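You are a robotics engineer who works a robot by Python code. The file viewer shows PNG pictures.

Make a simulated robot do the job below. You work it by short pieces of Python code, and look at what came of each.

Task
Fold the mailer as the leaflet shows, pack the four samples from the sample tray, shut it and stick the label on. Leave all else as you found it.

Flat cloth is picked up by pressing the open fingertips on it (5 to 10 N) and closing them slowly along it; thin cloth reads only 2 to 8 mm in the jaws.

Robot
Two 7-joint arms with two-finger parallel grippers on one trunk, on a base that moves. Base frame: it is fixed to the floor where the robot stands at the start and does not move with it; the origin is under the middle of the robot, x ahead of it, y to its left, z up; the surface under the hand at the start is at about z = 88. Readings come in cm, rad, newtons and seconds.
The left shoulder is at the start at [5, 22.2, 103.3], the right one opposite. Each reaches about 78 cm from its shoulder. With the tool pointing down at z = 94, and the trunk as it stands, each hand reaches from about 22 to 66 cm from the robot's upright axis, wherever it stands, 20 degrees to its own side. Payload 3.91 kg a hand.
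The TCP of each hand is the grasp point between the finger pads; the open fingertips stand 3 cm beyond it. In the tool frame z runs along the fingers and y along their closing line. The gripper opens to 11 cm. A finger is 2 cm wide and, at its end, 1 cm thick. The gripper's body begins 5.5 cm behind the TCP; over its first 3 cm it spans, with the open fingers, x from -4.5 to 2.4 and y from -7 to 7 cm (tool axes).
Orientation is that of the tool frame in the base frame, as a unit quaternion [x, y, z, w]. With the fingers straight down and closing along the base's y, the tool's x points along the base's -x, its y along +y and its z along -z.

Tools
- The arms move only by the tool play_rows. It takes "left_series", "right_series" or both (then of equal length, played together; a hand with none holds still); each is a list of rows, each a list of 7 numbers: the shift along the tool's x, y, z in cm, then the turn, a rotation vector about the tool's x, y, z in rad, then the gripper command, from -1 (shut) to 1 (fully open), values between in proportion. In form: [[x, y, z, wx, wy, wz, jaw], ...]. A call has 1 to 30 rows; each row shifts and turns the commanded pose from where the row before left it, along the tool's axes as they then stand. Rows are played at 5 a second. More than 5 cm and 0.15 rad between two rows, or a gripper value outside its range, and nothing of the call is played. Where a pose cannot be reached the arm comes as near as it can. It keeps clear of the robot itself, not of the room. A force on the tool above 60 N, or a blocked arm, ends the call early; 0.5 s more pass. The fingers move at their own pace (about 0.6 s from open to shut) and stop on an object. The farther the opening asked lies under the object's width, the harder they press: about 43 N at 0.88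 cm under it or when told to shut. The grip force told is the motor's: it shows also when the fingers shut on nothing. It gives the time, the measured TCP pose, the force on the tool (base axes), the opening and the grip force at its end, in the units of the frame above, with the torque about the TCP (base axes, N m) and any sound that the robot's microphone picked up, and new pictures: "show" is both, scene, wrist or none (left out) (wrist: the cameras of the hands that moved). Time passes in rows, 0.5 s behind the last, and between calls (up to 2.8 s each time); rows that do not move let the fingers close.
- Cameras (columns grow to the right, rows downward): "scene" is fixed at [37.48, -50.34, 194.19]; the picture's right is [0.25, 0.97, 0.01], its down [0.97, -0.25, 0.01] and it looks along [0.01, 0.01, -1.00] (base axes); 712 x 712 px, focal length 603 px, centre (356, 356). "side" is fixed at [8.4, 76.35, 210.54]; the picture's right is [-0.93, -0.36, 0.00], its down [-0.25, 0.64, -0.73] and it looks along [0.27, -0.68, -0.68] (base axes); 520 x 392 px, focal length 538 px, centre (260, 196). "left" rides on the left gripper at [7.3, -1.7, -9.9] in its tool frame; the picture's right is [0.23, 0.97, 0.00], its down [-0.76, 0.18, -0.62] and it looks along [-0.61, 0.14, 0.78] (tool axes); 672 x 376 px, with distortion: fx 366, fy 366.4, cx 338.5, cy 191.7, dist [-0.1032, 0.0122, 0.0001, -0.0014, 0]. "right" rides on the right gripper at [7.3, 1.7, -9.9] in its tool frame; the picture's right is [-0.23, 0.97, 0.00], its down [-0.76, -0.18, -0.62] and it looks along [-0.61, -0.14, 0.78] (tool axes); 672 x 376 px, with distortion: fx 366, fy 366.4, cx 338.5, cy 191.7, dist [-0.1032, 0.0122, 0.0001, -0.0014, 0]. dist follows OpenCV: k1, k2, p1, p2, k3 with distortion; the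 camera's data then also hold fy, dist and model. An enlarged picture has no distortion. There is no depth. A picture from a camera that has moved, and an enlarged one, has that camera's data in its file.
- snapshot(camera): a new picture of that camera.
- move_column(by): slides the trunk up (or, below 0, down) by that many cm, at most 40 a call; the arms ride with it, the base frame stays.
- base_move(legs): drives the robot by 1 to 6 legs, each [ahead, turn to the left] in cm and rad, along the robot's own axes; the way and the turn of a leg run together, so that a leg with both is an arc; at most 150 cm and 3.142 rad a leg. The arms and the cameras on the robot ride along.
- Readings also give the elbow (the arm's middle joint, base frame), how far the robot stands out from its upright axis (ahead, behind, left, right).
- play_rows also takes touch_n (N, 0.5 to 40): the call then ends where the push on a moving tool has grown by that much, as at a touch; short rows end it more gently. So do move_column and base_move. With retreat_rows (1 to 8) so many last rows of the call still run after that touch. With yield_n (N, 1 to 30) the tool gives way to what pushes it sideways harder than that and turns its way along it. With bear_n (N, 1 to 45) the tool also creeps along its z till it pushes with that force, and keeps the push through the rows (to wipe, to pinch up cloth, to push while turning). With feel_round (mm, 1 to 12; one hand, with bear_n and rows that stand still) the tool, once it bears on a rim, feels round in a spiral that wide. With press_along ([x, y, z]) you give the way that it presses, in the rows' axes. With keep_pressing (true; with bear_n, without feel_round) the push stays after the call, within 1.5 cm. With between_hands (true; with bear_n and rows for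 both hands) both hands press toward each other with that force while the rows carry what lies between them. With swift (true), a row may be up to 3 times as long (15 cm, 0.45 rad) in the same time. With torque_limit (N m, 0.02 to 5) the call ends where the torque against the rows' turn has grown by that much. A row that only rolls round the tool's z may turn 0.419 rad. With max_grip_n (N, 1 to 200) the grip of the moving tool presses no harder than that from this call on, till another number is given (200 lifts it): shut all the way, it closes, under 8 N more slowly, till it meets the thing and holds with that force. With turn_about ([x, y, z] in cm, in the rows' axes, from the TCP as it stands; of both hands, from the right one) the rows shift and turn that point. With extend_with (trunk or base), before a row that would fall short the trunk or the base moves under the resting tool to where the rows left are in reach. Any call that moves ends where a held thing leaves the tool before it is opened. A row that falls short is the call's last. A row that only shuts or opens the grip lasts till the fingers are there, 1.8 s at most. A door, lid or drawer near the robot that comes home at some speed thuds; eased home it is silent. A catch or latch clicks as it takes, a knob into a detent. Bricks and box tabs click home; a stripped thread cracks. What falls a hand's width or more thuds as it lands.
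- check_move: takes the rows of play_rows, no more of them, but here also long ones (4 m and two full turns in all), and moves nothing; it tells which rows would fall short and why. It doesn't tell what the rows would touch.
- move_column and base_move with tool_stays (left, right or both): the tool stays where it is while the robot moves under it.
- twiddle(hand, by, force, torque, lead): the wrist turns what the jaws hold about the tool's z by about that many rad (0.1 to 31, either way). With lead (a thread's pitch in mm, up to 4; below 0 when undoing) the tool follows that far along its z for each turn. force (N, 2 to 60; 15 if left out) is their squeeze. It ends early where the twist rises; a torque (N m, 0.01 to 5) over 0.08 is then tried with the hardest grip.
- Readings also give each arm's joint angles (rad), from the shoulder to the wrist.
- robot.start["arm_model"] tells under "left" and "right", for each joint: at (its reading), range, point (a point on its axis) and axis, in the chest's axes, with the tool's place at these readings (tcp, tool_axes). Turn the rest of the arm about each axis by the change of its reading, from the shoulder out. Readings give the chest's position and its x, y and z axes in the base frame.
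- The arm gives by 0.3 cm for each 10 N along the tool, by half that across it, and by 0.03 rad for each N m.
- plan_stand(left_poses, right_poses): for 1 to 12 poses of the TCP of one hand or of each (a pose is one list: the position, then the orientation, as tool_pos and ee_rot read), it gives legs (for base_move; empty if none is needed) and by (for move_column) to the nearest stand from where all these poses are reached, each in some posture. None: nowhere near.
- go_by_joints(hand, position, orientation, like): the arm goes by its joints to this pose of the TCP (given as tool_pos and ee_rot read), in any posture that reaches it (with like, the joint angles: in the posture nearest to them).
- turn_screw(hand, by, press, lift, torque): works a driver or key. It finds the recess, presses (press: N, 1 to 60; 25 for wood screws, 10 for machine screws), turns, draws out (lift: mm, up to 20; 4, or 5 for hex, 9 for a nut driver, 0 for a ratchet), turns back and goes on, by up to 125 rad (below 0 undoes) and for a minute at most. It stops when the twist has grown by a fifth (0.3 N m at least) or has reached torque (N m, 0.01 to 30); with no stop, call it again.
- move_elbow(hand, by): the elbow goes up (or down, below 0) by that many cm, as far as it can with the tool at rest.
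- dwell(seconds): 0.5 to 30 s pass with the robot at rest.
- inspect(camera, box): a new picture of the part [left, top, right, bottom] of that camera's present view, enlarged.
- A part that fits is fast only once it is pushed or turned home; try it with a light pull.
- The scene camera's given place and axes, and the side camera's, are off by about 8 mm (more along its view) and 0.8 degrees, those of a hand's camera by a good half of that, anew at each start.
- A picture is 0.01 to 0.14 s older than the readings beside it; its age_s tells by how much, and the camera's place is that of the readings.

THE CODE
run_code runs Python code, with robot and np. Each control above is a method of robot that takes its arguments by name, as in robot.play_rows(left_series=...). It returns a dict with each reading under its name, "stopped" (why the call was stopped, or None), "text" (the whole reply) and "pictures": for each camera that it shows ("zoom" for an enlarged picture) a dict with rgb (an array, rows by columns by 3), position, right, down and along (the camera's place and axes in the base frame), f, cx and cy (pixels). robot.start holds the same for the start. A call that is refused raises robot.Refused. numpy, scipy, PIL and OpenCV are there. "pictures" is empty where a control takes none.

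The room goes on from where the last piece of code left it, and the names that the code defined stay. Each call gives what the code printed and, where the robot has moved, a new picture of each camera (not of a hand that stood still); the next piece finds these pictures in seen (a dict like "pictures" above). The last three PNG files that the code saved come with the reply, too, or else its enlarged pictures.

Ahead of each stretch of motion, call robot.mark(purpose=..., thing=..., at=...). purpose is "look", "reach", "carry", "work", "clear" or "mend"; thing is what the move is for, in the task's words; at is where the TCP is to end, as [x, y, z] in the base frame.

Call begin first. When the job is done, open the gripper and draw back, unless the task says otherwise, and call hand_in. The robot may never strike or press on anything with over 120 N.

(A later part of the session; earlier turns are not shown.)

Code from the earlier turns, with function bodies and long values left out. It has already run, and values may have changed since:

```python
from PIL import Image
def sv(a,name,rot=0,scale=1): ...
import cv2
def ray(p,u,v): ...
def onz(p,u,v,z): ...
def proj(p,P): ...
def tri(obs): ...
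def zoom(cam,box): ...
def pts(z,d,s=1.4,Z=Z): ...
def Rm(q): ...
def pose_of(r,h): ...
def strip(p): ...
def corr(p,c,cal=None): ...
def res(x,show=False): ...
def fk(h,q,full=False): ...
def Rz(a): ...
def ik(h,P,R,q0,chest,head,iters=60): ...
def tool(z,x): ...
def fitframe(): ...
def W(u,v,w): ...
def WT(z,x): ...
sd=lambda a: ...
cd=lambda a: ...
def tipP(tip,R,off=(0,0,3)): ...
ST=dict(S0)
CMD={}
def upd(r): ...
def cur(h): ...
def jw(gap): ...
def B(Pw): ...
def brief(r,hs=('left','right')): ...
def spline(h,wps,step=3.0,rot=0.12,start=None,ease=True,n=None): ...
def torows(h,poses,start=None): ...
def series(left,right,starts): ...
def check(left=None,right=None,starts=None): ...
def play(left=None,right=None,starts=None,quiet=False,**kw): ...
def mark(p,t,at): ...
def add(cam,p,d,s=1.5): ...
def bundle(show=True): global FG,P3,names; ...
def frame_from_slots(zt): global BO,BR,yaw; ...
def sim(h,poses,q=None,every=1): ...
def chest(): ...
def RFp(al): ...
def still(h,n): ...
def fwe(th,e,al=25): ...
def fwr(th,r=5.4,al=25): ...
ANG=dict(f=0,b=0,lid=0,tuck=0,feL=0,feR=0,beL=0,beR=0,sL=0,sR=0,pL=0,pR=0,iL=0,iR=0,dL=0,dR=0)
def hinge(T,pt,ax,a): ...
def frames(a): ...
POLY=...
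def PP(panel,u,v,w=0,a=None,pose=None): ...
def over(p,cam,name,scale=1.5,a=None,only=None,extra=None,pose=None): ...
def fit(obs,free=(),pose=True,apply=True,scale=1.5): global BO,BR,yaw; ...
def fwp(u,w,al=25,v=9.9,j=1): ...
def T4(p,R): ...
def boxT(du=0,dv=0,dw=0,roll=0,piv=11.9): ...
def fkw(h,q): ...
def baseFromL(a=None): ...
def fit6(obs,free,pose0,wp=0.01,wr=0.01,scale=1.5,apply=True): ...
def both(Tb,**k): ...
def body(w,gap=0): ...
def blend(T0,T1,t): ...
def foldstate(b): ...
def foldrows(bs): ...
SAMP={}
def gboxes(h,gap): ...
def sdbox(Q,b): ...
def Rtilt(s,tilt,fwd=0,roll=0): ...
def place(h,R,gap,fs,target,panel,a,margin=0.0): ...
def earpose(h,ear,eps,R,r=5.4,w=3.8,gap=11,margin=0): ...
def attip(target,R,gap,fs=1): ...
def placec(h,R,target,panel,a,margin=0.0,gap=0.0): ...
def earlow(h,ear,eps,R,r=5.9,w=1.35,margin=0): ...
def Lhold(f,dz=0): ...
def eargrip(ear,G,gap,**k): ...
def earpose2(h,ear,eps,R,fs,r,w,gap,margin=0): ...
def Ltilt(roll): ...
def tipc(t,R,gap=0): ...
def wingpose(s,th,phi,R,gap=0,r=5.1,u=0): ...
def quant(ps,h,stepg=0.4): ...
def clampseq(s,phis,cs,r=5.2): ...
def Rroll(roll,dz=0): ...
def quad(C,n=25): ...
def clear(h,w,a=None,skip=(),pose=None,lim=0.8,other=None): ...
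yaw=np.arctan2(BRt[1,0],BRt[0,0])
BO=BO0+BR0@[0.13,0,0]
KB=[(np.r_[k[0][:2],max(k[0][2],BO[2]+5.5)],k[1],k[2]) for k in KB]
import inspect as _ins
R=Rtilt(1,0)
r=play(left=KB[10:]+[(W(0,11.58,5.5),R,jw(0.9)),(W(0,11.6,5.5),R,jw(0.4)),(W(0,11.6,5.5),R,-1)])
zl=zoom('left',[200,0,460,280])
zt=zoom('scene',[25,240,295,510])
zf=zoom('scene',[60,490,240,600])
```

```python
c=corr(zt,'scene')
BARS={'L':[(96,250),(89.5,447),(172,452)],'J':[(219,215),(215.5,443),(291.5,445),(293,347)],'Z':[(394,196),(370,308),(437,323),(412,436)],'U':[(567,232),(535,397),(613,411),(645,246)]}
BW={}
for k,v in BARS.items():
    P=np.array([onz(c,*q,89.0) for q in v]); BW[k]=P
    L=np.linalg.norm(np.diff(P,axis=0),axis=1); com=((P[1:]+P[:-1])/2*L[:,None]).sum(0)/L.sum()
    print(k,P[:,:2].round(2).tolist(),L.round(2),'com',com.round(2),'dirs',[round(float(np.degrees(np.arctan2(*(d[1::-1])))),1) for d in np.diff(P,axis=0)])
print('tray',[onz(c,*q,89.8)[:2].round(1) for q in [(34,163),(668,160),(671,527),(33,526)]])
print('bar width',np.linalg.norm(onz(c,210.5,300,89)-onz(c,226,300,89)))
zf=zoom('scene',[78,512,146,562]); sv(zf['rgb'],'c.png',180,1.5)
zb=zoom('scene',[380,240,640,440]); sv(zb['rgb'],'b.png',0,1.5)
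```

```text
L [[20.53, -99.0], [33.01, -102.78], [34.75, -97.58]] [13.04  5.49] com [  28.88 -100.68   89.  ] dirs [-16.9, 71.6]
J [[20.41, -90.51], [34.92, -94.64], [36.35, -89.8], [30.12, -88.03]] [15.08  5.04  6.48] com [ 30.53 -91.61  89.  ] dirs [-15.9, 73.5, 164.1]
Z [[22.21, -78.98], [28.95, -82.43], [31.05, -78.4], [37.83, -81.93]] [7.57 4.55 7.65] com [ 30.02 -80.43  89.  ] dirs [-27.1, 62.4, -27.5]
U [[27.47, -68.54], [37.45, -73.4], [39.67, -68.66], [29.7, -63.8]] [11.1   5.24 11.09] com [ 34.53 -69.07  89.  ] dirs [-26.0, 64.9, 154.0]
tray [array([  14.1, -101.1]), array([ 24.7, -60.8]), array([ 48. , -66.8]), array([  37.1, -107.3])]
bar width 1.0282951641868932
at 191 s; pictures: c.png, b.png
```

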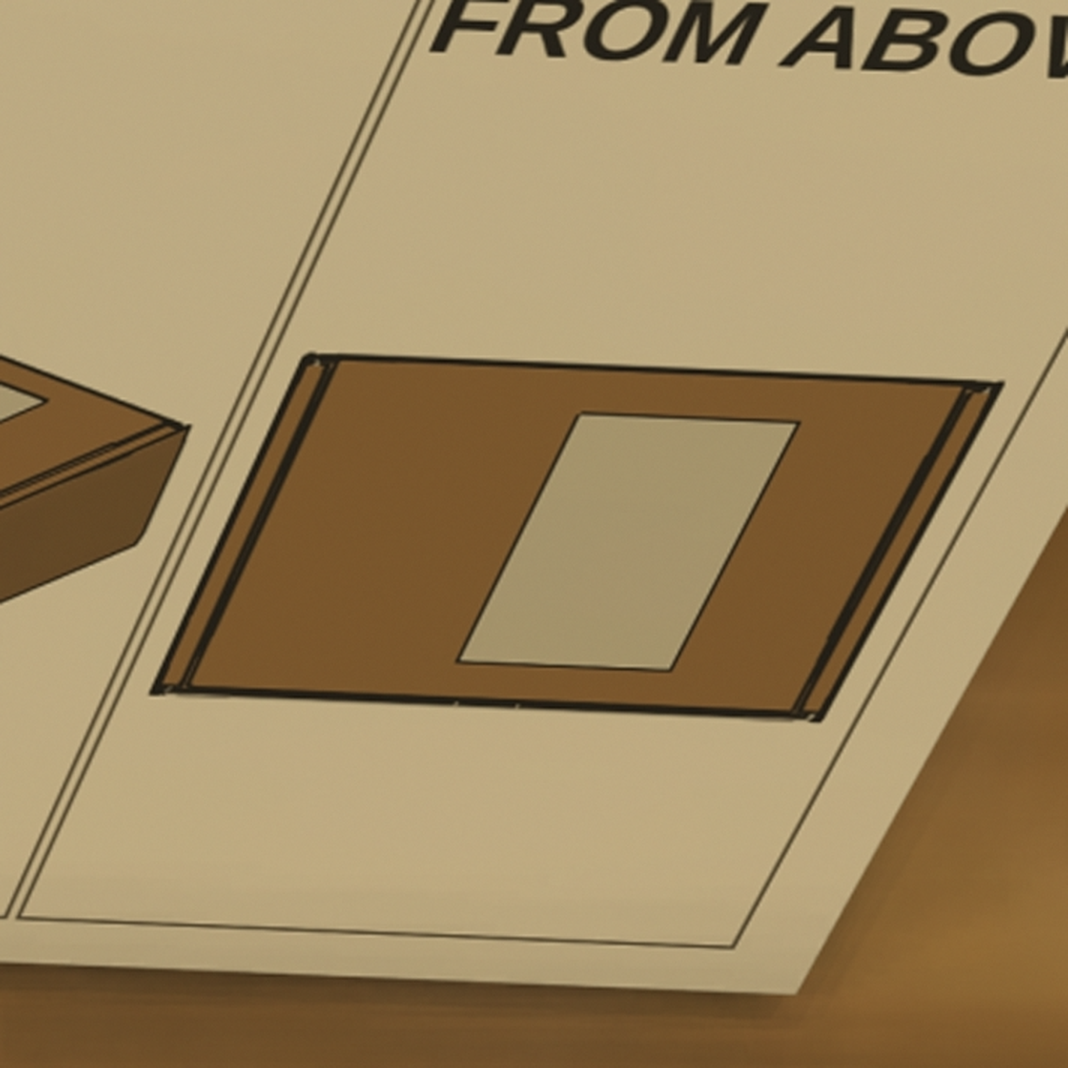

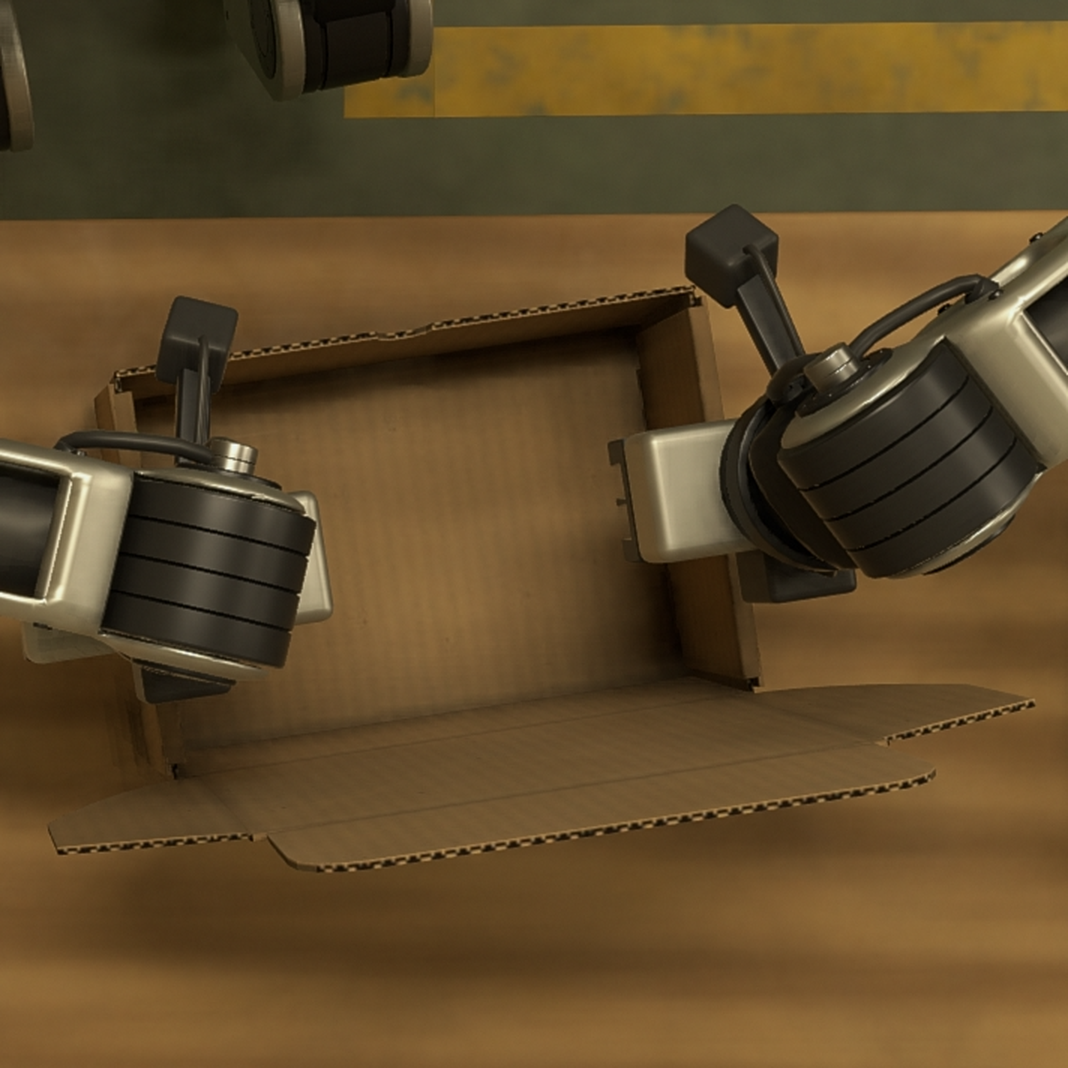

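```python
src=np.float32([(305,355),(1002,383),(820,720),(153,693)]); dst=np.float32([(7.85,12.05),(7.85,-12.05),(-7.85,-12.05),(-7.85,12.05)])
H=cv2.getPerspectiveTransform(src,dst)
lab=cv2.perspectiveTransform(np.float32([[(580,413),(800,422),(671,671),(457,661),(457,703),(517,706)]]),H)[0]; print(lab,lab[:4].mean(0))
mark('clear','side walls of the mailer',W(0,11.5,5.6))
pl,Rl=cur('left'); pr,Rr=cur('right')
r=play(left=[(W(0,11.5,5.65),Rtilt(1,0),jw(2.6))]*3,right=[(pr,Rr,jw(2.6))]*3,starts={'left':CMD['left'],'right':CMD['right']})
zl=zoom('left',[200,0,460,280]); sv(zl['rgb'],'a.png',0,1.5)
zb=zoom('scene',[380,240,640,440]); sv(zb['rgb'],'b.png',0,1.5)
```

```text
[[ 5.79  1.76]
 [ 5.78 -5.89]
 [-5.81 -5.88]
 [-5.75  1.83]
 [-7.74  1.1 ]
 [-7.77 -1.07]] [ 0.   -2.05]
t 192.3 stopped: None
  left tcp [ 41.42 -17.85  94.1 ] tip(box) [-0.03 11.46  2.6 ] z [-0.    0.01 -1.  ] F(box) [-0.25 -0.43  0.2 ] gap 2.67 gf 0.1 q [ 1.53  0.6  -1.55  1.71 -1.61  1.58 -2.06]
  right tcp [ 39.08 -40.76  94.09] tip(box) [  0.13 -11.68   2.59] z [-0.   -0.03 -1.  ] F(box) [0.5  0.05 0.5 ] gap 2.65 gf 0.3 q [ 1.42  0.52 -1.42  1.7  -1.7   1.7  -1.94]
  > left joints allow a turn about the tool's z of: [0.873, -5.061]
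  > right joints allow a turn about the tool's z of: [4.887, -1.047]
at 192 s; pictures: scene, right, left, side, a.png, b.png
```

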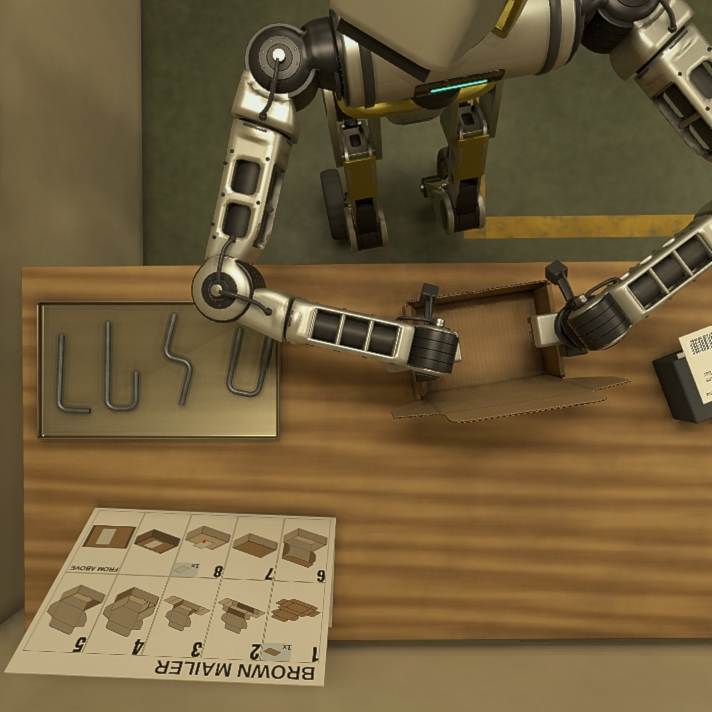

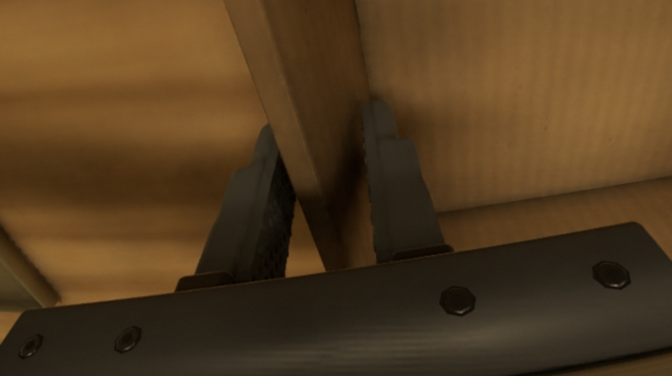

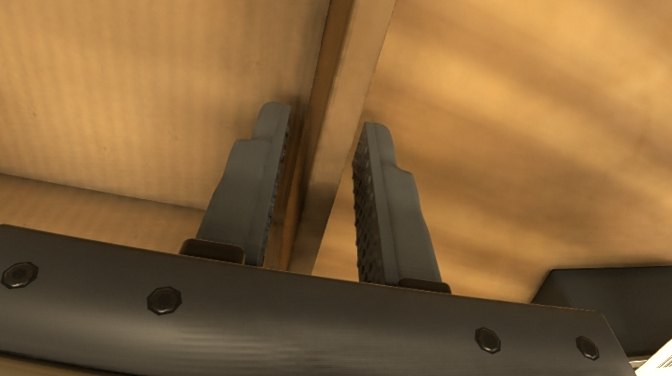

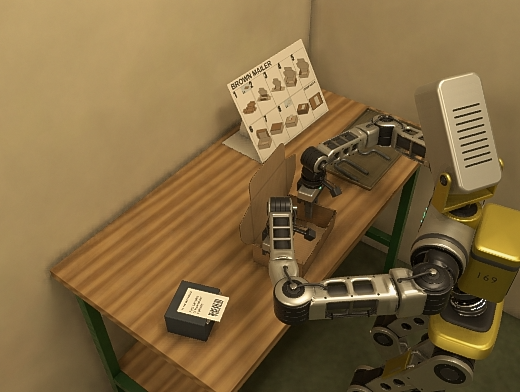

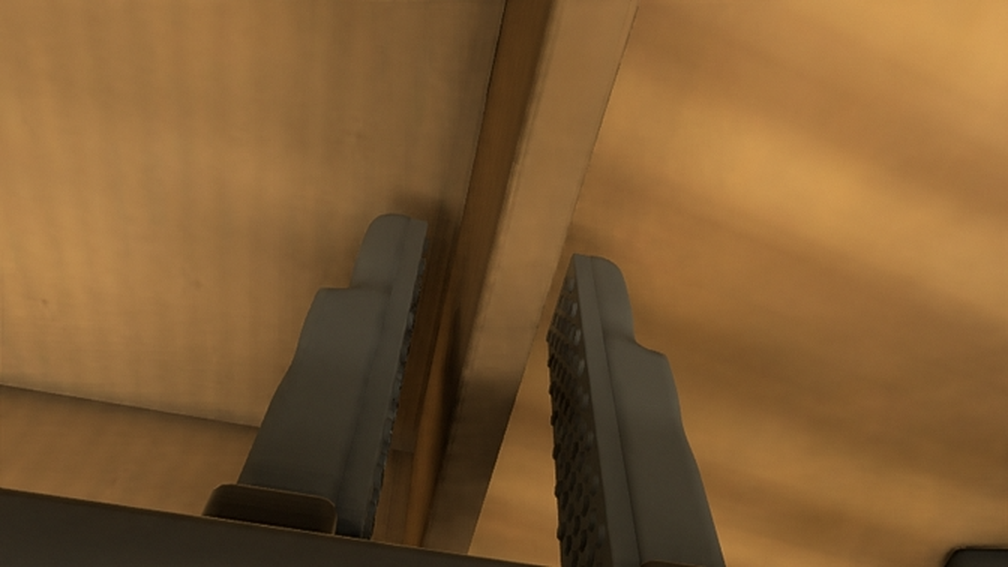

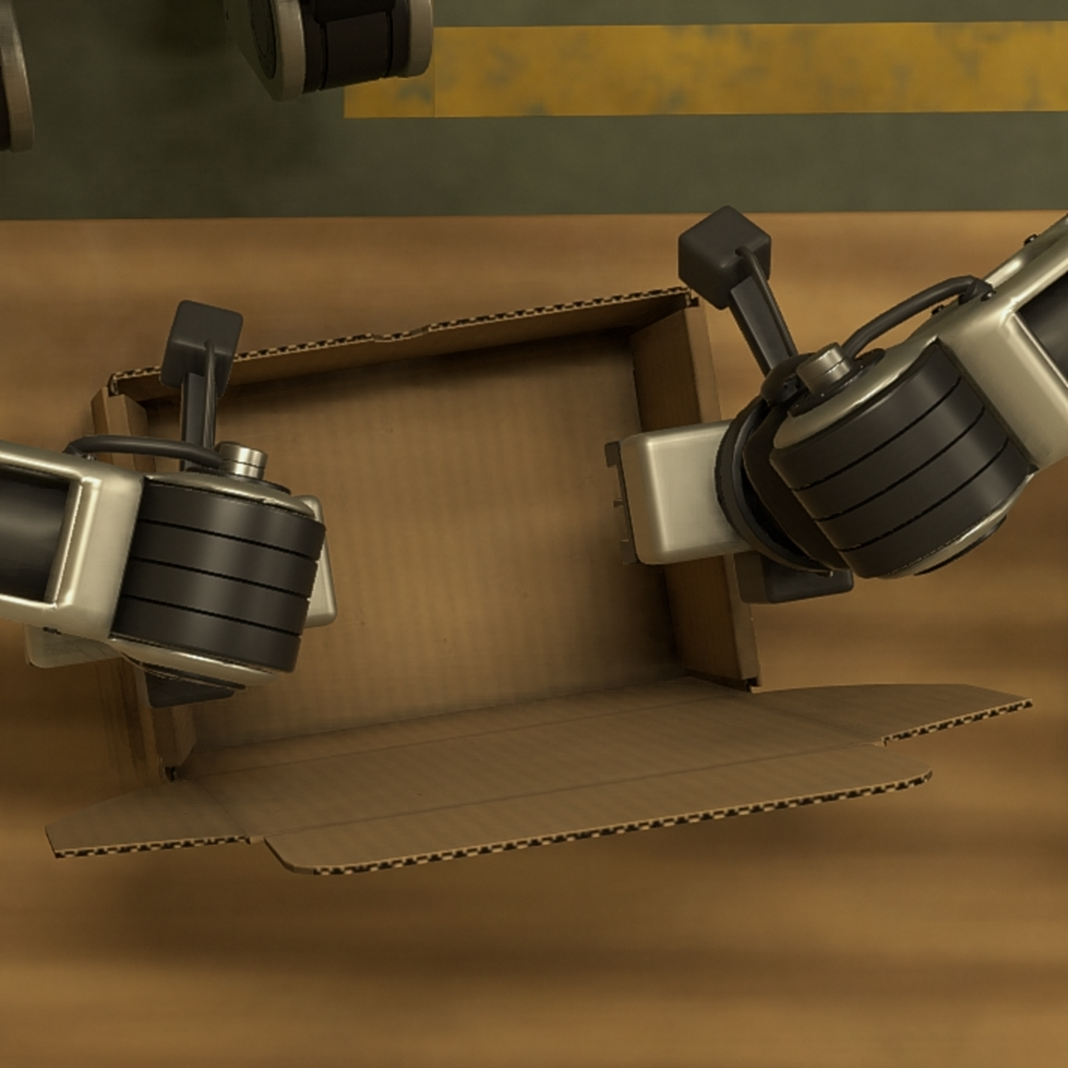

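```python
fit([('scene',zb,'f',-14.96,11.6,697,290),('scene',zb,'f',-14.96,-11.6,109,377),('scene',zb,'dL',27.02,17.08,1031,703),('scene',zb,'dR',27.02,-17.08,57,855),('scene',zb,'lid',29.97,10.5,882,744),('scene',zb,'lid',29.97,-10.5,255,838),('scene',zb,'b',15.03,11.6,757,685),('scene',zb,'b',15.03,-11.6,166,775)],free=('f','b','lid'))
print(BO,np.degrees(yaw))
over(zb,'scene','b.png')
q0=np.array(ST['right_joint angles'])
def Rdown(camaz): return tool([0,0,-1],[np.cos(np.radians(camaz)),np.sin(np.radians(camaz)),0])
for P in [(27,-101,91.4),(23,-99.7,91.4),(30,-93,91.4),(30,-80,91.4),(34,-69,91.4)]:
    for az in (163,73,-17):
        q,e,el=ik('right',np.array(P),Rdown(az),q0,*chest(),300); print(P,az,round(e,3),q,el)
```

```text
shift [ 0.15 -0.03 -0.06] {'f': 87.2, 'b': 88.5, 'lid': -3.6} res [-0.18 -0.03  0.14  0.05  0.02  0.03 -0.01 -0.11 -0.17  0.03  0.06  0.04 -0.12  0.03  0.28 -0.04]
[ 40.35 -29.25  88.5 ] -6.317923978546273
(27, -101, 91.4) 163 0.338 [ 2.28  1.45 -2.55  1.23 -1.59  1.27 -2.98] [  0.85 -79.12 115.82]
(27, -101, 91.4) 73 0.009 [ 1.43  1.03 -1.21  0.1  -1.81  1.52 -2.29] [ 12.52 -75.74 112.12]
(27, -101, 91.4) -17 1.254 [ 1.19  1.   -2.55  0.05 -2.84 -1.53 -2.98] [ 11.82 -74.98 106.23]
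(23, -99.7, 91.4) 163 0.32 [ 0.01  1.76 -0.4   1.39 -1.46  1.16 -2.98] [ -1.85 -79.25 114.08]
(23, -99.7, 91.4) 73 0.0 [ 1.29  1.4  -1.35  0.74 -1.56  1.49 -2.01] [  3.16 -78.86 112.56]
(23, -99.7, 91.4) -17 1.872 [ 1.24  0.57 -2.55  2.49 -2.47  1.99 -2.98] [ 24.25 -64.05 109.8 ]
(30, -93, 91.4) 163 0.173 [ 1.81  1.43 -1.99  1.27 -1.57  1.38 -2.98] [  2.34 -79.01 114.74]
(30, -93, 91.4) 73 0.0 [ 1.3   1.33 -1.33  0.96 -1.61  1.51 -1.73] [  5.14 -78.46 112.14]
(30, -93, 91.4) -17 1.801 [ 1.42  0.74 -2.55  2.49 -2.84  1.82 -2.98] [ 19.18 -70.41 109.02]
(30, -80, 91.4) 163 0.0 [ 1.29  1.47 -1.38  1.58 -1.6   1.48 -2.81] [  1.27 -79.11 113.05]
(30, -80, 91.4) 73 0.0 [ 1.25  1.46 -1.33  1.58 -1.61  1.49 -1.24] [  1.27 -79.11 112.93]
(30, -80, 91.4) -17 1.439 [ 1.74  0.24 -2.55  2.49 -2.24  1.58 -2.98] [ 26.2  -51.31 125.31]
(34, -69, 91.4) 163 0.0 [ 1.31  1.28 -1.37  1.75 -1.66  1.53 -2.46] [  6.63 -78.06 111.74]
(34, -69, 91.4) 73 0.0 [ 1.26  1.27 -1.32  1.75 -1.67  1.54 -0.89] [  6.61 -78.03 111.36]
(34, -69, 91.4) -17 1.159 [ 2.44 -0.38 -2.55  2.49 -2.24  0.62 -2.98] [ 13.33 -38.43 137.62]
at 192 s; pictures: b.png
```

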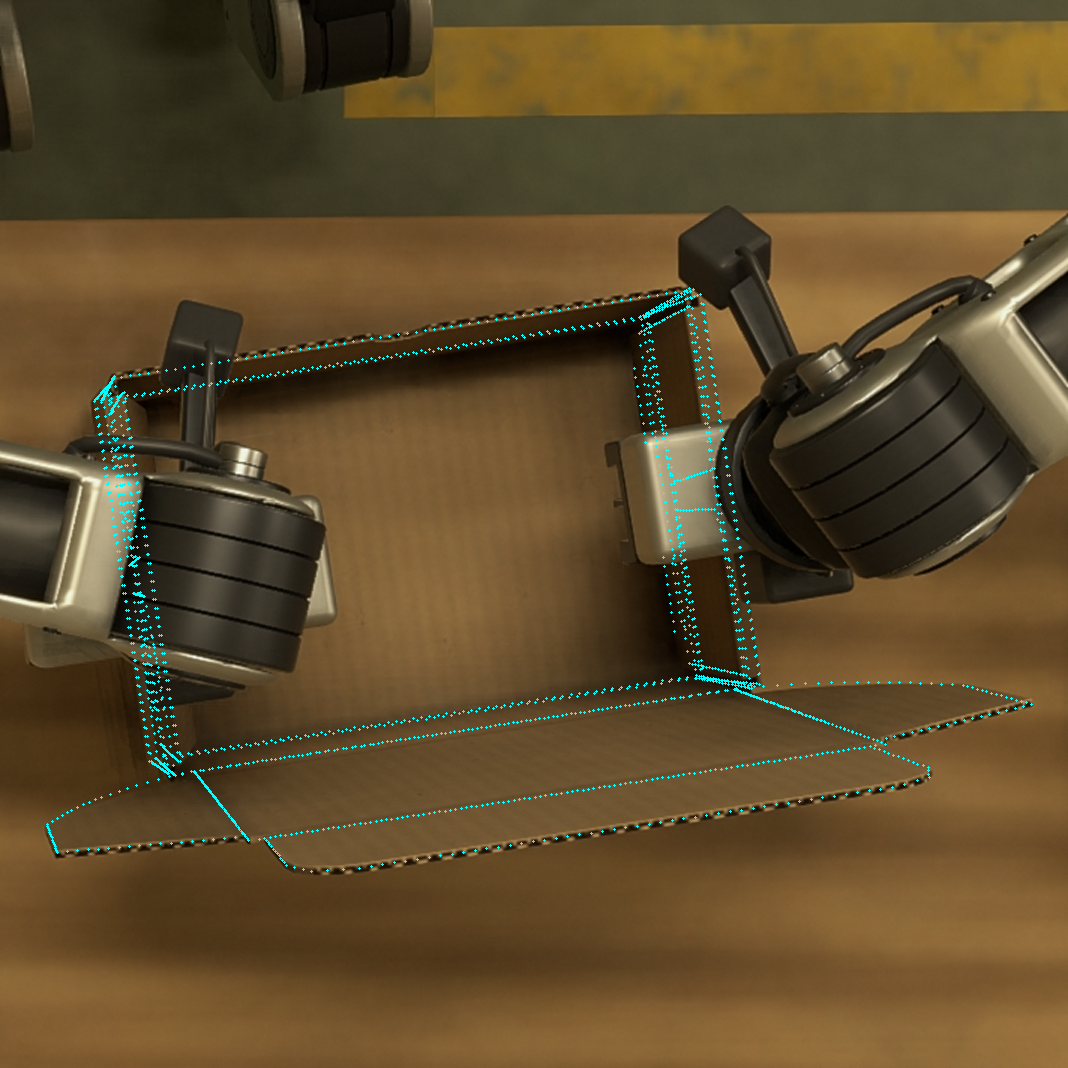

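```python
import itertools, time
def barlocal(k):
    P=BW[k][:,:2]; L=np.linalg.norm(np.diff(P,axis=0),axis=1); com=((P[1:]+P[:-1])/2*L[:,None]).sum(0)/L.sum()
    d=P[1]-P[0]; th=np.arctan2(d[1],d[0]); R2=np.array([[np.cos(th),-np.sin(th)],[np.sin(th),np.cos(th)]])
    Q=(P-com)@R2; pts=[]; r=1.25; cand=[]
    for i in range(len(Q)-1):
        t=(Q[i+1]-Q[i])/L[i]; a=Q[i]+t*(r if i>0 else 0); b=Q[i+1]-t*(r if i<len(Q)-2 else 0)
        pts+=list(np.linspace(a,b,max(2,int(np.linalg.norm(b-a)/0.6)+1)))
        if i<len(Q)-2:
            t2=(Q[i+2]-Q[i+1])/L[i+1]; cc=b+t2*r
            pts+=[cc-t2*r*np.cos(s)+t*r*np.sin(s) for s in (np.pi/6,np.pi/3)]
        l=np.linalg.norm(b-a)
        for s in ([l/2] if l<3.2 else np.linspace(1.2,l-1.2,max(2,int((l-2.4)/1.5)+1))):
            g=a+t*s
            if np.linalg.norm(g)<5.5: cand.append((*g,np.arctan2(t[1],t[0])))
    return dict(com=com,th=th,pts=np.array(pts),cand=np.array(cand),Q=Q)
BL={k:barlocal(k) for k in BW}
def r2(t): return np.array([[np.cos(t),-np.sin(t)],[np.sin(t),np.cos(t)]])
KS=['U','Z','J','L']; PERM=list(itertools.permutations(range(4)))
def evalx(x,full=False):
    P=[BL[k]['pts']@r2(x[3*i+2]).T+x[3*i:3*i+2] for i,k in enumerate(KS)]
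    A=np.vstack(P); m=[A[:,0].min()+7.6-0.5-0.6,7.6-0.5-A[:,0].max(),11.15-0.5-0.6-np.abs(A[:,1]).max()]
    for i in range(4):
        for j in range(i): m.append(np.sqrt(((P[i][:,None]-P[j][None])**2).sum(-1).min())-1.0)
    M=[];G=[]
    for i,k in enumerate(KS):
        c=BL[k]['cand']; g=c[:,:2]@r2(x[3*i+2]).T+x[3*i:3*i+2]; an=c[:,2]+x[3*i+2]; t=np.c_[np.cos(an),np.sin(an)]; n=np.c_[-t[:,1],t[:,0]]
        ext=np.maximum(5.95*abs(n[:,0])+2.4*abs(t[:,0]),2.2*abs(n[:,0])+4.7*abs(t[:,0]))
        own=np.minimum(8.2-0.4-g[:,0]-np.maximum(ext,4.3),np.minimum(7.6-abs(g[:,0]),11.15-abs(g[:,1]))-2.9)
        col=[]
        for j in range(4):
            if j==i: col.append(own); continue
            D=P[j][None]-g[:,None]; a=np.abs((D*t[:,None]).sum(-1))-1.0; b=np.abs((D*n[:,None]).sum(-1))-1.95
            col.append((np.hypot(np.maximum(a,0),np.maximum(b,0))+np.minimum(np.maximum(a,b),0)).min(1)-0.5)
        M.append(np.array(col)); G.append(np.c_[g,an])
    rem=[0,1,2,3]; order=[]; gm=[]
    while rem:
        best=max(((M[i][rem].min(0).max(),i) for i in rem)); i=best[1]; order.insert(0,(KS[i],int(M[i][rem].min(0).argmax()),round(float(best[0]),2))); gm.append(best[0]); rem.remove(i)
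    m=np.array(m+gm)
    if full: return m,order,P,G
    return np.log(np.exp(-6*m).sum())/6
from scipy.optimize import minimize
rng=np.random.default_rng(0); res=[]; t0=time.time()
while time.time()-t0<50:
    x0=np.concatenate([[rng.uniform(-4,4),rng.uniform(-4,4),s*np.pi/2+rng.normal()*0.2] for s in (rng.choice([-1,1]),1,1,1)])
    s=minimize(evalx,x0,method='BFGS',options=dict(maxiter=40,eps=0.02)); res.append((s.fun,s.x))
res.sort(key=lambda a:a[0]); print(len(res),[round(float(a[0]),2) for a in res[:8]])
def drawlay(xs,name):
    im=np.full((420*2,600*2,3),255,np.uint8)
    for n,x in enumerate(xs[:4]):
        o=np.array([300+600*(n%2),210+420*(n//2)]); f=lambda p:tuple((o+25*np.array([-p[1],-p[0]])).astype(int).tolist())
        m,order,P,G=evalx(x,True); cv2.rectangle(im,f((7.6,11.15)),f((-7.6,-11.15)),(0,0,0),2); print(m.min().round(2),order,x.round(2))
        for i,p in enumerate(P):
            for a,b in zip(p[:-1],p[1:]): cv2.line(im,f(a),f(b),[(200,0,0),(0,150,0),(0,0,200),(150,100,0)][i],25)
        for k,ci,_ in order:
            g=G[KS.index(k)][ci]; Rr=r2(g[2]); cv2.polylines(im,[np.array([f(g[:2]+Rr@np.array(q)) for q in((1,1.95),(1,-1.95),(-1,-1.95),(-1,1.95))])],True,(0,0,0),2)
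    Image.fromarray(im).save(name)
drawlay([a[1] for a in res],'a.png')
```

```text
76 [0.89, 0.9, 0.9, 0.91, 0.92, 0.92, 0.93, 0.94]
-0.7 [('L', 5, -0.57), ('U', 5, 0.18), ('J', 7, 0.74), ('Z', 0, 0.22)] [ 3.83 -1.88  1.64 -2.62  0.7   1.32  1.86  3.61  1.39  3.82  2.94  1.34]
-0.72 [('L', 4, 0.24), ('Z', 3, 1.07), ('J', 2, 0.32), ('U', 4, -0.08)] [-2.96 -1.52 -1.47  0.51  2.79  1.75 -1.85 -0.92  2.12  0.96  3.97  1.83]
-0.72 [('U', 3, 2.89), ('Z', 3, -0.5), ('J', 5, -0.34), ('L', 5, -0.18)] [-3.62 -2.44  1.72 -2.69  2.83  1.68 -0.89 -0.32  1.3   1.45  2.7   1.59]
-0.75 [('J', 4, 3.17), ('L', 5, -0.51), ('Z', 2, 0.39), ('U', 5, -0.27)] [ 4.02  3.86  1.48  1.27  1.45  1.49 -2.99  1.77  1.64 -1.57 -0.1   1.51]
at 192 s; pictures: a.png
```

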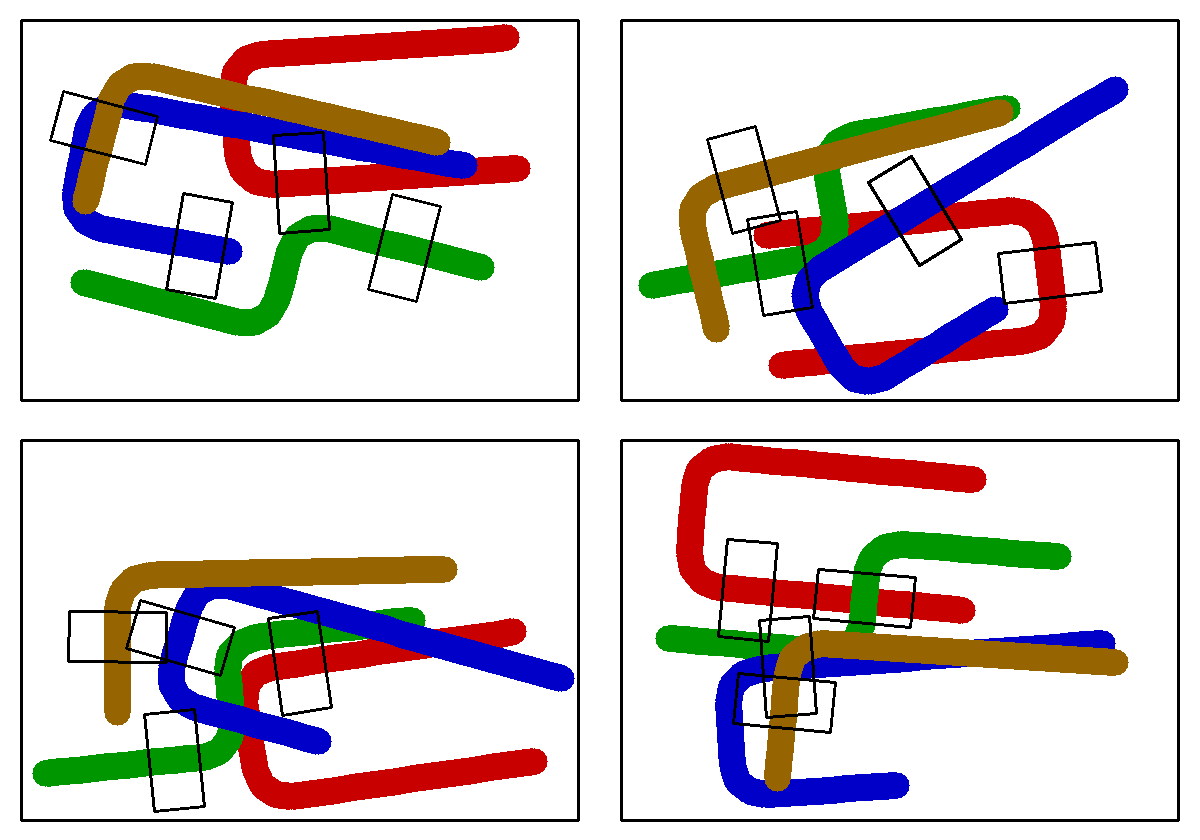

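```python
seeds=[np.array([-0.0,-4.8,-1.57, -4.0,2.0,1.57-0.45, 3.0,2.6,1.57, 5.5,4.7,1.57]),
       np.array([3.7,-4.8,-1.57, -4.0,0,1.57-0.45, 0.8,2.6,1.57, 3.5,4.7,1.57]),
       np.array([-3.0,-4.8,-1.57, 4.5,0,1.57-0.45, -2.6,2.6,1.57, -0.1,4.7,1.57]),
       np.array([-3.0,-4.8,-1.57, 3.5,0,1.57-0.45, -2.6,3.6,1.57, 5.5,4.7,1.57]),
       np.array([0,-6.8,0, 0,2,1.57-0.45, -3.6,4.6,1.57, 5.5,4.7,1.57]),
       np.array([-3,-4.8,-1.57, 2.5,-2,1.57, -2,4.6,1.57, 5.5,4.7,1.57])]
res=[]; t0=time.time(); it=0
while time.time()-t0<50:
    x0=seeds[it%len(seeds)]+(rng.normal(size=12)*np.tile([0.4,0.7,0.08],4) if it>=len(seeds) else 0)
    s=minimize(evalx,x0,method='BFGS',options=dict(maxiter=50,eps=0.01)); res.append((s.fun,s.x,it%len(seeds))); it+=1
res.sort(key=lambda a:a[0]); best={}
for a in res: best.setdefault(a[2],a)
print([(k,round(float(a[0]),2)) for k,a in best.items()])
drawlay([a[1] for a in best.values()],'a.png')
```

```text
[(1, -0.08), (0, 0.06), (3, 0.16), (5, 0.16), (2, 0.51), (4, 0.87)]
0.29 [('L', 5, 0.39), ('U', 3, 0.72), ('J', 6, 1.72), ('Z', 0, 1.25)] [ 3.74 -5.13 -1.58 -3.87 -1.37  1.32  1.1   1.45  1.69  3.12  3.43  1.68]
0.18 [('L', 5, 0.24), ('Z', 1, 0.85), ('J', 6, 1.25), ('U', 3, 0.75)] [ 0.12 -4.96 -1.68 -4.68  1.74  1.08  2.91  1.49  1.7   4.88  3.56  1.7 ]
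0.11 [('L', 5, 0.13), ('Z', 2, 0.21), ('U', 7, 0.99), ('J', 3, 0.89)] [-3.11 -5.21 -1.61  2.43 -1.18  1.08 -3.    3.4   1.53  4.53  3.45  1.57]
0.09 [('L', 5, 0.09), ('Z', 3, 0.25), ('U', 6, 2.2), ('J', 3, 0.82)] [-3.05 -5.03 -1.61  2.91 -1.78  1.36 -3.03  4.42  1.54  4.85  3.4   1.63]
at 192 s; pictures: a.png
```

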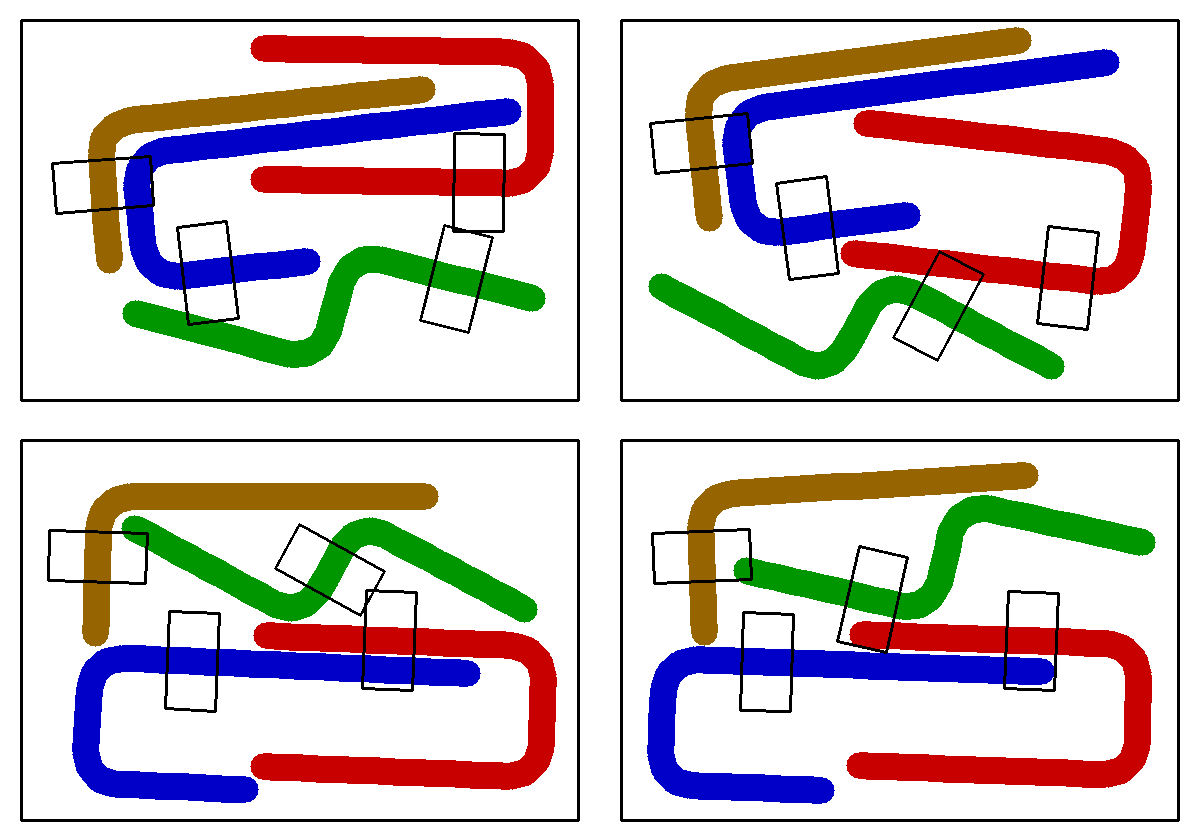

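```python
print([ (j['range']) for j in robot.start['arm_model']['right']['joints']] if 'joints' in robot.start['arm_model']['right'] else robot.start['arm_model']['right'])
SH=np.array([-1.4,-49.4])
for k in BL:
    b=BL[k]; g=b['cand'][:,:2]@r2(b['th']).T+b['com']; d=np.linalg.norm(g-SH,axis=1); print(k,d.round(1)); b['cand']=b['cand'][d<58.3]
b=BL['L']; Q=b['Q']; t=(Q[1]-Q[0])/np.linalg.norm(Q[1]-Q[0]); b['cand']=np.array([(*(Q[0]+t*s),0.0) for s in (2.5,3.5,4.5)])
seeds=[np.array([0.5,-5.1,-1.58, 4.3,1.5,1.3, -2.2,1.45,1.69, -0.2,3.43,1.68]),
       np.array([-3.0,-5,-1.68, 5,0,1.1, -1.5,1.5,1.7, 0.5,3.56,1.7]),
       np.array([0.5,-5.1,-1.58, 4.8,0.5,1.1, -2.6,2.45,1.69, -0.6,4.43,1.68]),
       np.array([3.7,-5.1,-1.58, -4.2,-1.4,1.3, -0.5,2.45,1.69, 1.5,4.43,1.68]),
       np.array([3.7,5,1.58, 2,-1.4,1.3, -3.5,-1.5,1.57, -1.2,0.5,1.57])]
res=[]; t0=time.time(); it=0
while time.time()-t0<50:
    x0=seeds[it%len(seeds)]+(rng.normal(size=12)*np.tile([0.4,0.7,0.08],4) if it>=len(seeds) else 0)
    s=minimize(evalx,x0,method='BFGS',options=dict(maxiter=50,eps=0.01)); res.append((s.fun,s.x,it%len(seeds))); it+=1
res.sort(key=lambda a:a[0]); best={}
for a in res: best.setdefault(a[2],a)
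print([(k,round(float(a[0]),2)) for k,a in best.items()])
drawlay([a[1] for a in best.values()],'a.png')
```

```text
{'at': [0.21747, 1.96402, 0.32306, 1.76505, -1.04004, 1.99264, -2.80928], 'range': [[-1.15192, 2.96706], [-0.40143, 2.56563], [-2.56563, 2.56563], [0.03491, 2.51327], [-2.86234, 2.86234], [-2.00713, 2.00713], [-3.00197, 3.00197]], 'point': [[5.0, -15.78, 0.0], [5.0, -22.22, 0.0], [4.26, -30.47, 3.34], [4.27, -49.47, 12.11], [12.38, -48.49, 16.81], [29.27, -42.66, 24.83], [29.27, -42.66, 19.33]], 'axis': [[0.0, -1.0, 0.0], [-0.9764, 0.0, -0.2158], [-0.0827, -0.9237, 0.3741], [-0.499, 0.3633, 0.7868], [0.8624, 0.2976, 0.4095], [-0.3262, 0.9453, -0.0001], [0.0001, 0.0, -1.0]], 'slides': [False, False, False, False, False, False, False], 'tcp': [29.27, -42.67, 5.83], 'tool_axes': [[-1.0, 0.0, -0.0001], [0.0, 1.0, 0.0], [0.0001, 0.0, -1.0]]}
L [57.2 58.2 59.4 60.5 61.7 62. ]
J [51.  52.2 53.5 54.7 56.  56.6 53.2 50.8]
Z [40.7 42.6 44.1 45.9 47.8]
U [37.7 39.5 41.4 43.2 45.4 42.9 41.1 39.2 37.3]
[(0, 0.05), (3, 0.15), (1, 0.42), (2, 0.66), (4, 0.72)]
0.13 [('Z', 4, 0.24), ('L', 0, 1.34), ('U', 2, 1.5), ('J', 5, 0.66)] [-0.58 -5.33 -1.68  3.92  2.34  1.59 -2.69  1.75  1.59 -0.52  5.32  1.6 ]
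0.15 [('L', 0, 0.17), ('U', 3, 1.17), ('Z', 2, 0.41), ('J', 5, 0.32)] [ 1.34 -5.28 -1.67 -4.28 -0.95  1.39 -1.12  1.73  1.47  1.3   4.67  1.46]
-0.23 [('Z', 4, 0.13), ('L', 0, 0.74), ('U', 5, 0.35), ('J', 6, -0.23)] [-3.59 -4.2  -1.59  4.02  0.86  1.59 -1.53  1.62  1.6   0.13  3.99  1.59]
-0.61 [('Z', 4, -0.21), ('L', 0, -0.09), ('J', 4, -0.11), ('U', 3, 0.19)] [ 0.67 -4.76 -1.52  4.38  0.98  1.6  -2.65  3.09  1.75  0.23  5.18  1.68]
at 192 s; pictures: a.png
```

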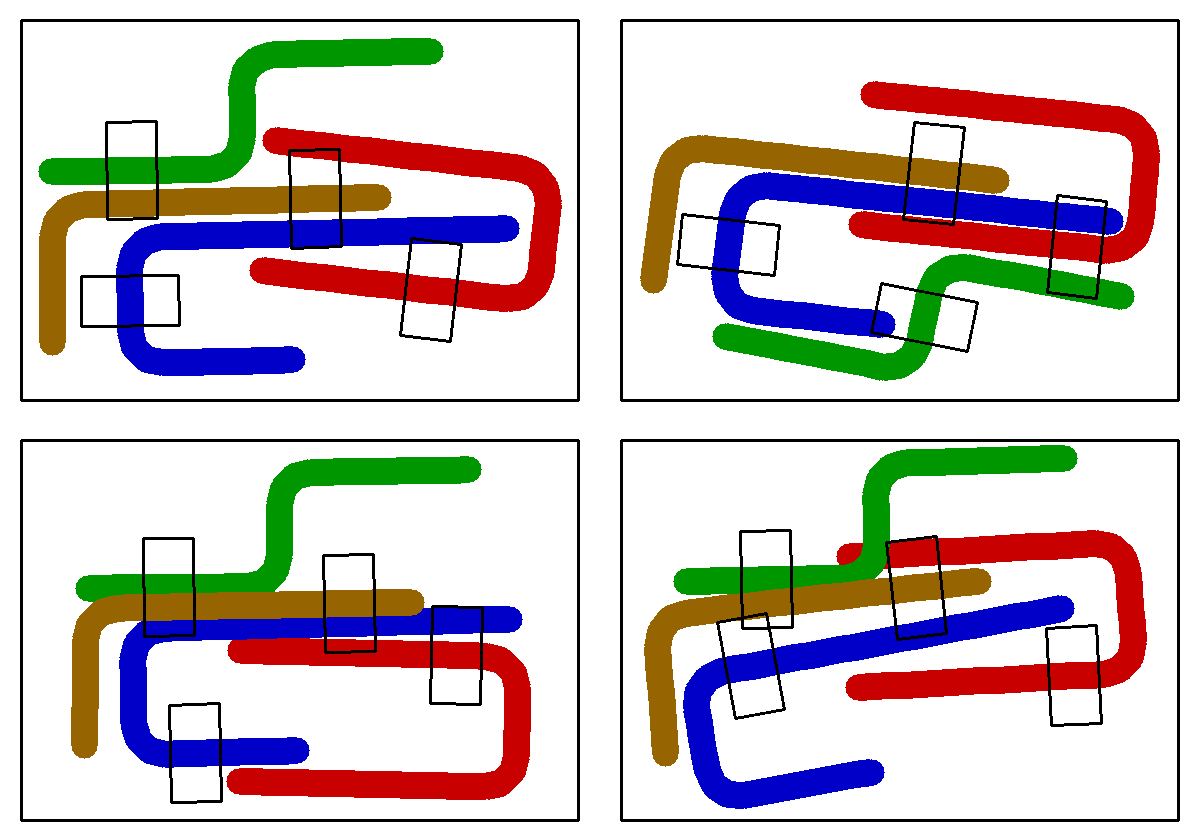

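```python
src=_ins.getsource(evalx).replace("own=np.minimum(8.2-0.4-g[:,0]","own=np.minimum(8.2-0.4+(2.0*abs(t[:,0])**4 if k=='Z' else 0)-g[:,0]")
exec(src)
b=BL['L']; Q=b['Q']; t=(Q[1]-Q[0])/np.linalg.norm(Q[1]-Q[0]); b['cand']=np.array([(*(Q[0]+t*s),0.0) for s in (3.5,4.5,5.5)])
BL['Z']['cand']=barlocal('Z')['cand'][2:3]
x1=best[0][1]
res=[]; t0=time.time(); it=0
while time.time()-t0<45:
    x0=x1+np.r_[0,0,0,0.5,-0.5,-0.2,np.zeros(6)]+(rng.normal(size=12)*np.tile([0.2,0.4,0.05],4) if it else 0)
    s=minimize(evalx,x0,method='BFGS',options=dict(maxiter=60,eps=0.005)); res.append((s.fun,s.x)); it+=1
res.sort(key=lambda a:a[0]); print([round(float(a[0]),2) for a in res[:5]])
drawlay([a[1] for a in res[:2]],'a.png'); XL=res[0][1]; print(evalx(XL,True)[0])
```

```text
[-0.03, -0.03, -0.03, -0.03, -0.03]
0.19 [('Z', 0, 0.57), ('L', 0, 0.8), ('U', 1, 1.18), ('J', 5, 0.51)] [-1.21 -5.2  -1.8   4.1   1.95  1.4  -2.6   1.7   1.54 -0.25  5.02  1.55]
0.19 [('Z', 0, 0.48), ('L', 0, 0.82), ('U', 0, 1.3), ('J', 5, 0.56)] [-0.84 -5.36 -1.59  4.2   1.96  1.4  -2.76  1.7   1.56 -0.38  5.09  1.56]
[0.52 0.98 0.19 0.44 0.38 1.92 0.5  0.56 0.38 0.51 1.18 0.8  0.57]
at 192 s; pictures: a.png
```

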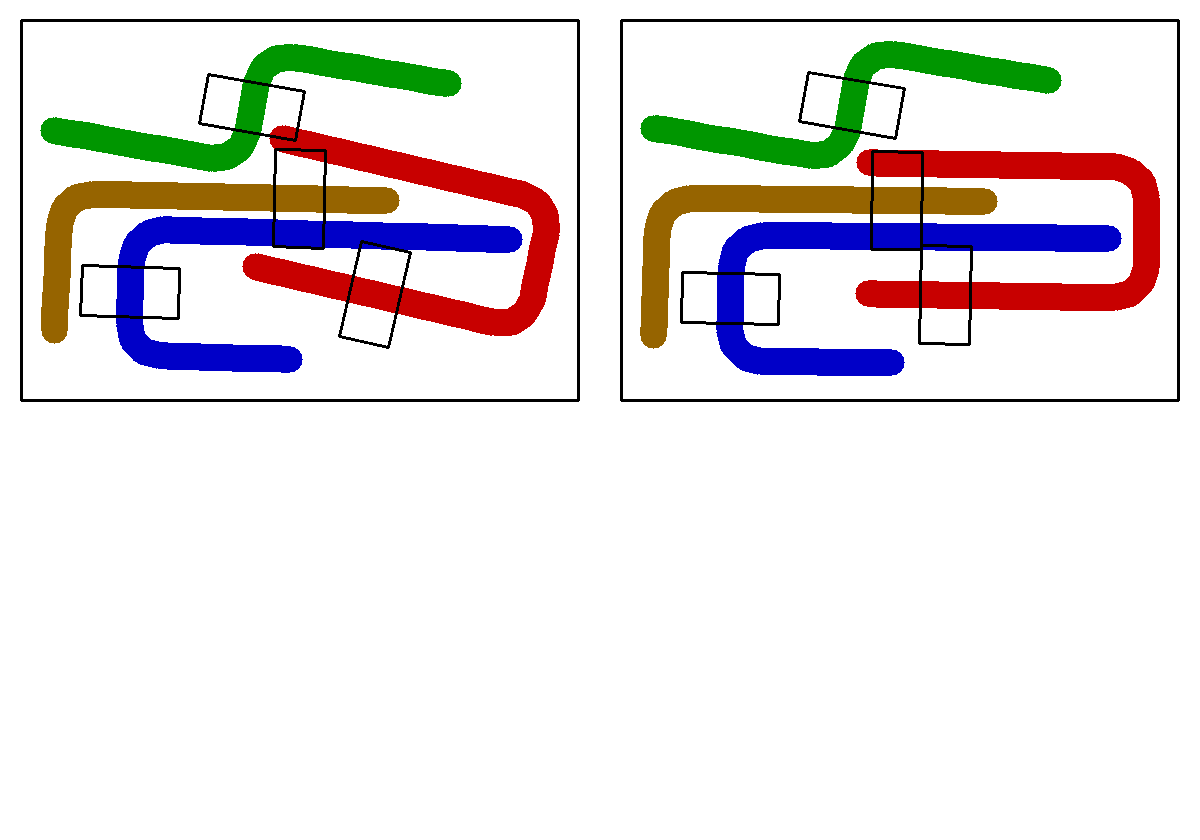

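```python
XL=res[1][1].copy(); XL[10]-=0.25
print(SAMP['dL'][:,2].min(),SAMP['dL'][:,2].max())
def flapG(s,sd_=9.3,d=3.6,gam=35):
    g=np.radians(gam); sh=np.array([1,0,0.]); dh=np.array([0,s,0.])
    z=-(np.sin(g)*sh+np.cos(g)*dh); x=np.cos(g)*sh-np.sin(g)*dh; R=tool(z,x)
    return T4(np.array([15.03+sd_,s*(10.78+d),-0.11])-2.8*z,R)
GL,GR=flapG(1),flapG(-1)
for h,pan,G in(('left','dL',GL),('right','dR',GR)):
    q=np.array(ST[h+'_joint angles'])
    ws=[eargrip(pan,G,0.2,**{pan:t}) for t in range(0,136,15)]
    q=sim(h,spline(h,[ws[0][0]]),every=100)
    sim(h,[w[0] for w in ws],q)
    print([clear(h,w[0],w[1],skip=(pan,)) for w in ws])
```

```text
-0.11 -0.11
0 0.0 [ 1.53  0.6  -1.54  1.69 -1.57  1.58 -2.04] elbow [-15.55  35.82  24.69]
19 0.0 [ 1.47  0.72 -1.25  1.09 -0.83  1.48 -1.17] elbow [-17.78  38.81  23.94]
0 0.0 [ 1.47  0.72 -1.25  1.09 -0.83  1.48 -1.17] elbow [-17.78  38.81  23.94]
1 0.0 [ 1.46  0.91 -1.28  1.44 -0.92  1.18 -0.87] elbow [-21.7   42.73  24.06]
2 0.0 [ 1.52  1.04 -1.36  1.72 -1.12  0.92 -0.48] elbow [-24.66  44.93  25.12]
3 0.0 [ 1.63  1.09 -1.48  1.95 -1.49  0.79  0.08] elbow [-25.99  45.71  26.66]
4 0.0 [ 1.7   1.05 -1.54  2.11 -1.91  0.89  0.68] elbow [-25.08  45.1   27.83]
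5 0.0 [ 1.73  0.92 -1.56  2.18 -2.17  1.16  1.13] elbow [-22.06  42.86  28.76]
6 0.0 [ 1.75  0.73 -1.58  2.17 -2.26  1.46  1.45] elbow [-18.18  38.89  29.89]
7 0.0 [ 1.77  0.53 -1.59  2.06 -2.25  1.72  1.68] elbow [-14.88  33.84  30.75]
8 0.0 [ 1.76  0.34 -1.61  1.87 -2.21  1.92  1.86] elbow [-12.72  28.66  30.98]
9 0.0 [ 1.84  0.16 -1.73  1.63 -2.05  1.98  2.04] elbow [-12.09  23.53  33.26]
[[], [], [], [], [], [], [], [], [], []]
0 0.0 [ 1.42  0.53 -1.4   1.68 -1.67  1.7  -1.93] elbow [-12.41 -37.1   22.  ]
19 0.0 [ 1.33  0.73 -1.02  1.25 -1.    1.44 -0.99] elbow [-15.87 -42.56  21.01]
0 0.0 [ 1.33  0.73 -1.02  1.25 -1.    1.44 -0.99] elbow [-15.87 -42.56  21.01]
1 0.0 [ 1.29  0.9  -1.04  1.57 -1.12  1.17 -0.67] elbow [-19.1  -46.15  21.12]
2 0.0 [ 1.33  1.   -1.12  1.83 -1.36  0.96 -0.24] elbow [-21.31 -48.21  22.25]
3 0.0 [ 1.4   1.03 -1.21  2.03 -1.73  0.92  0.3 ] elbow [-21.73 -48.67  23.49]
4 0.0 [ 1.45  0.96 -1.25  2.16 -2.07  1.1   0.8 ] elbow [-19.93 -47.3   24.05]
5 0.0 [ 1.5   0.8  -1.29  2.2  -2.27  1.4   1.17] elbow [-16.57 -43.96  24.55]
6 0.0 [ 1.54  0.6  -1.35  2.15 -2.36  1.7   1.43] elbow [-13.18 -39.09  25.25]
7 0.0 [ 1.56  0.41 -1.39  2.01 -2.38  1.94  1.64] elbow [-10.85 -33.7   25.81]
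8 0.0 [ 1.77  0.24 -1.62  1.8  -2.16  1.97  1.93] elbow [-10.33 -28.89  31.45]
9 0.0 [ 1.88  0.06 -1.78  1.54 -1.96  1.98  2.1 ] elbow [-10.77 -23.68  34.37]
[[], [], [], [], [], [], [], [], [], []]
at 192 s; pictures: none, as the robot has not moved
```

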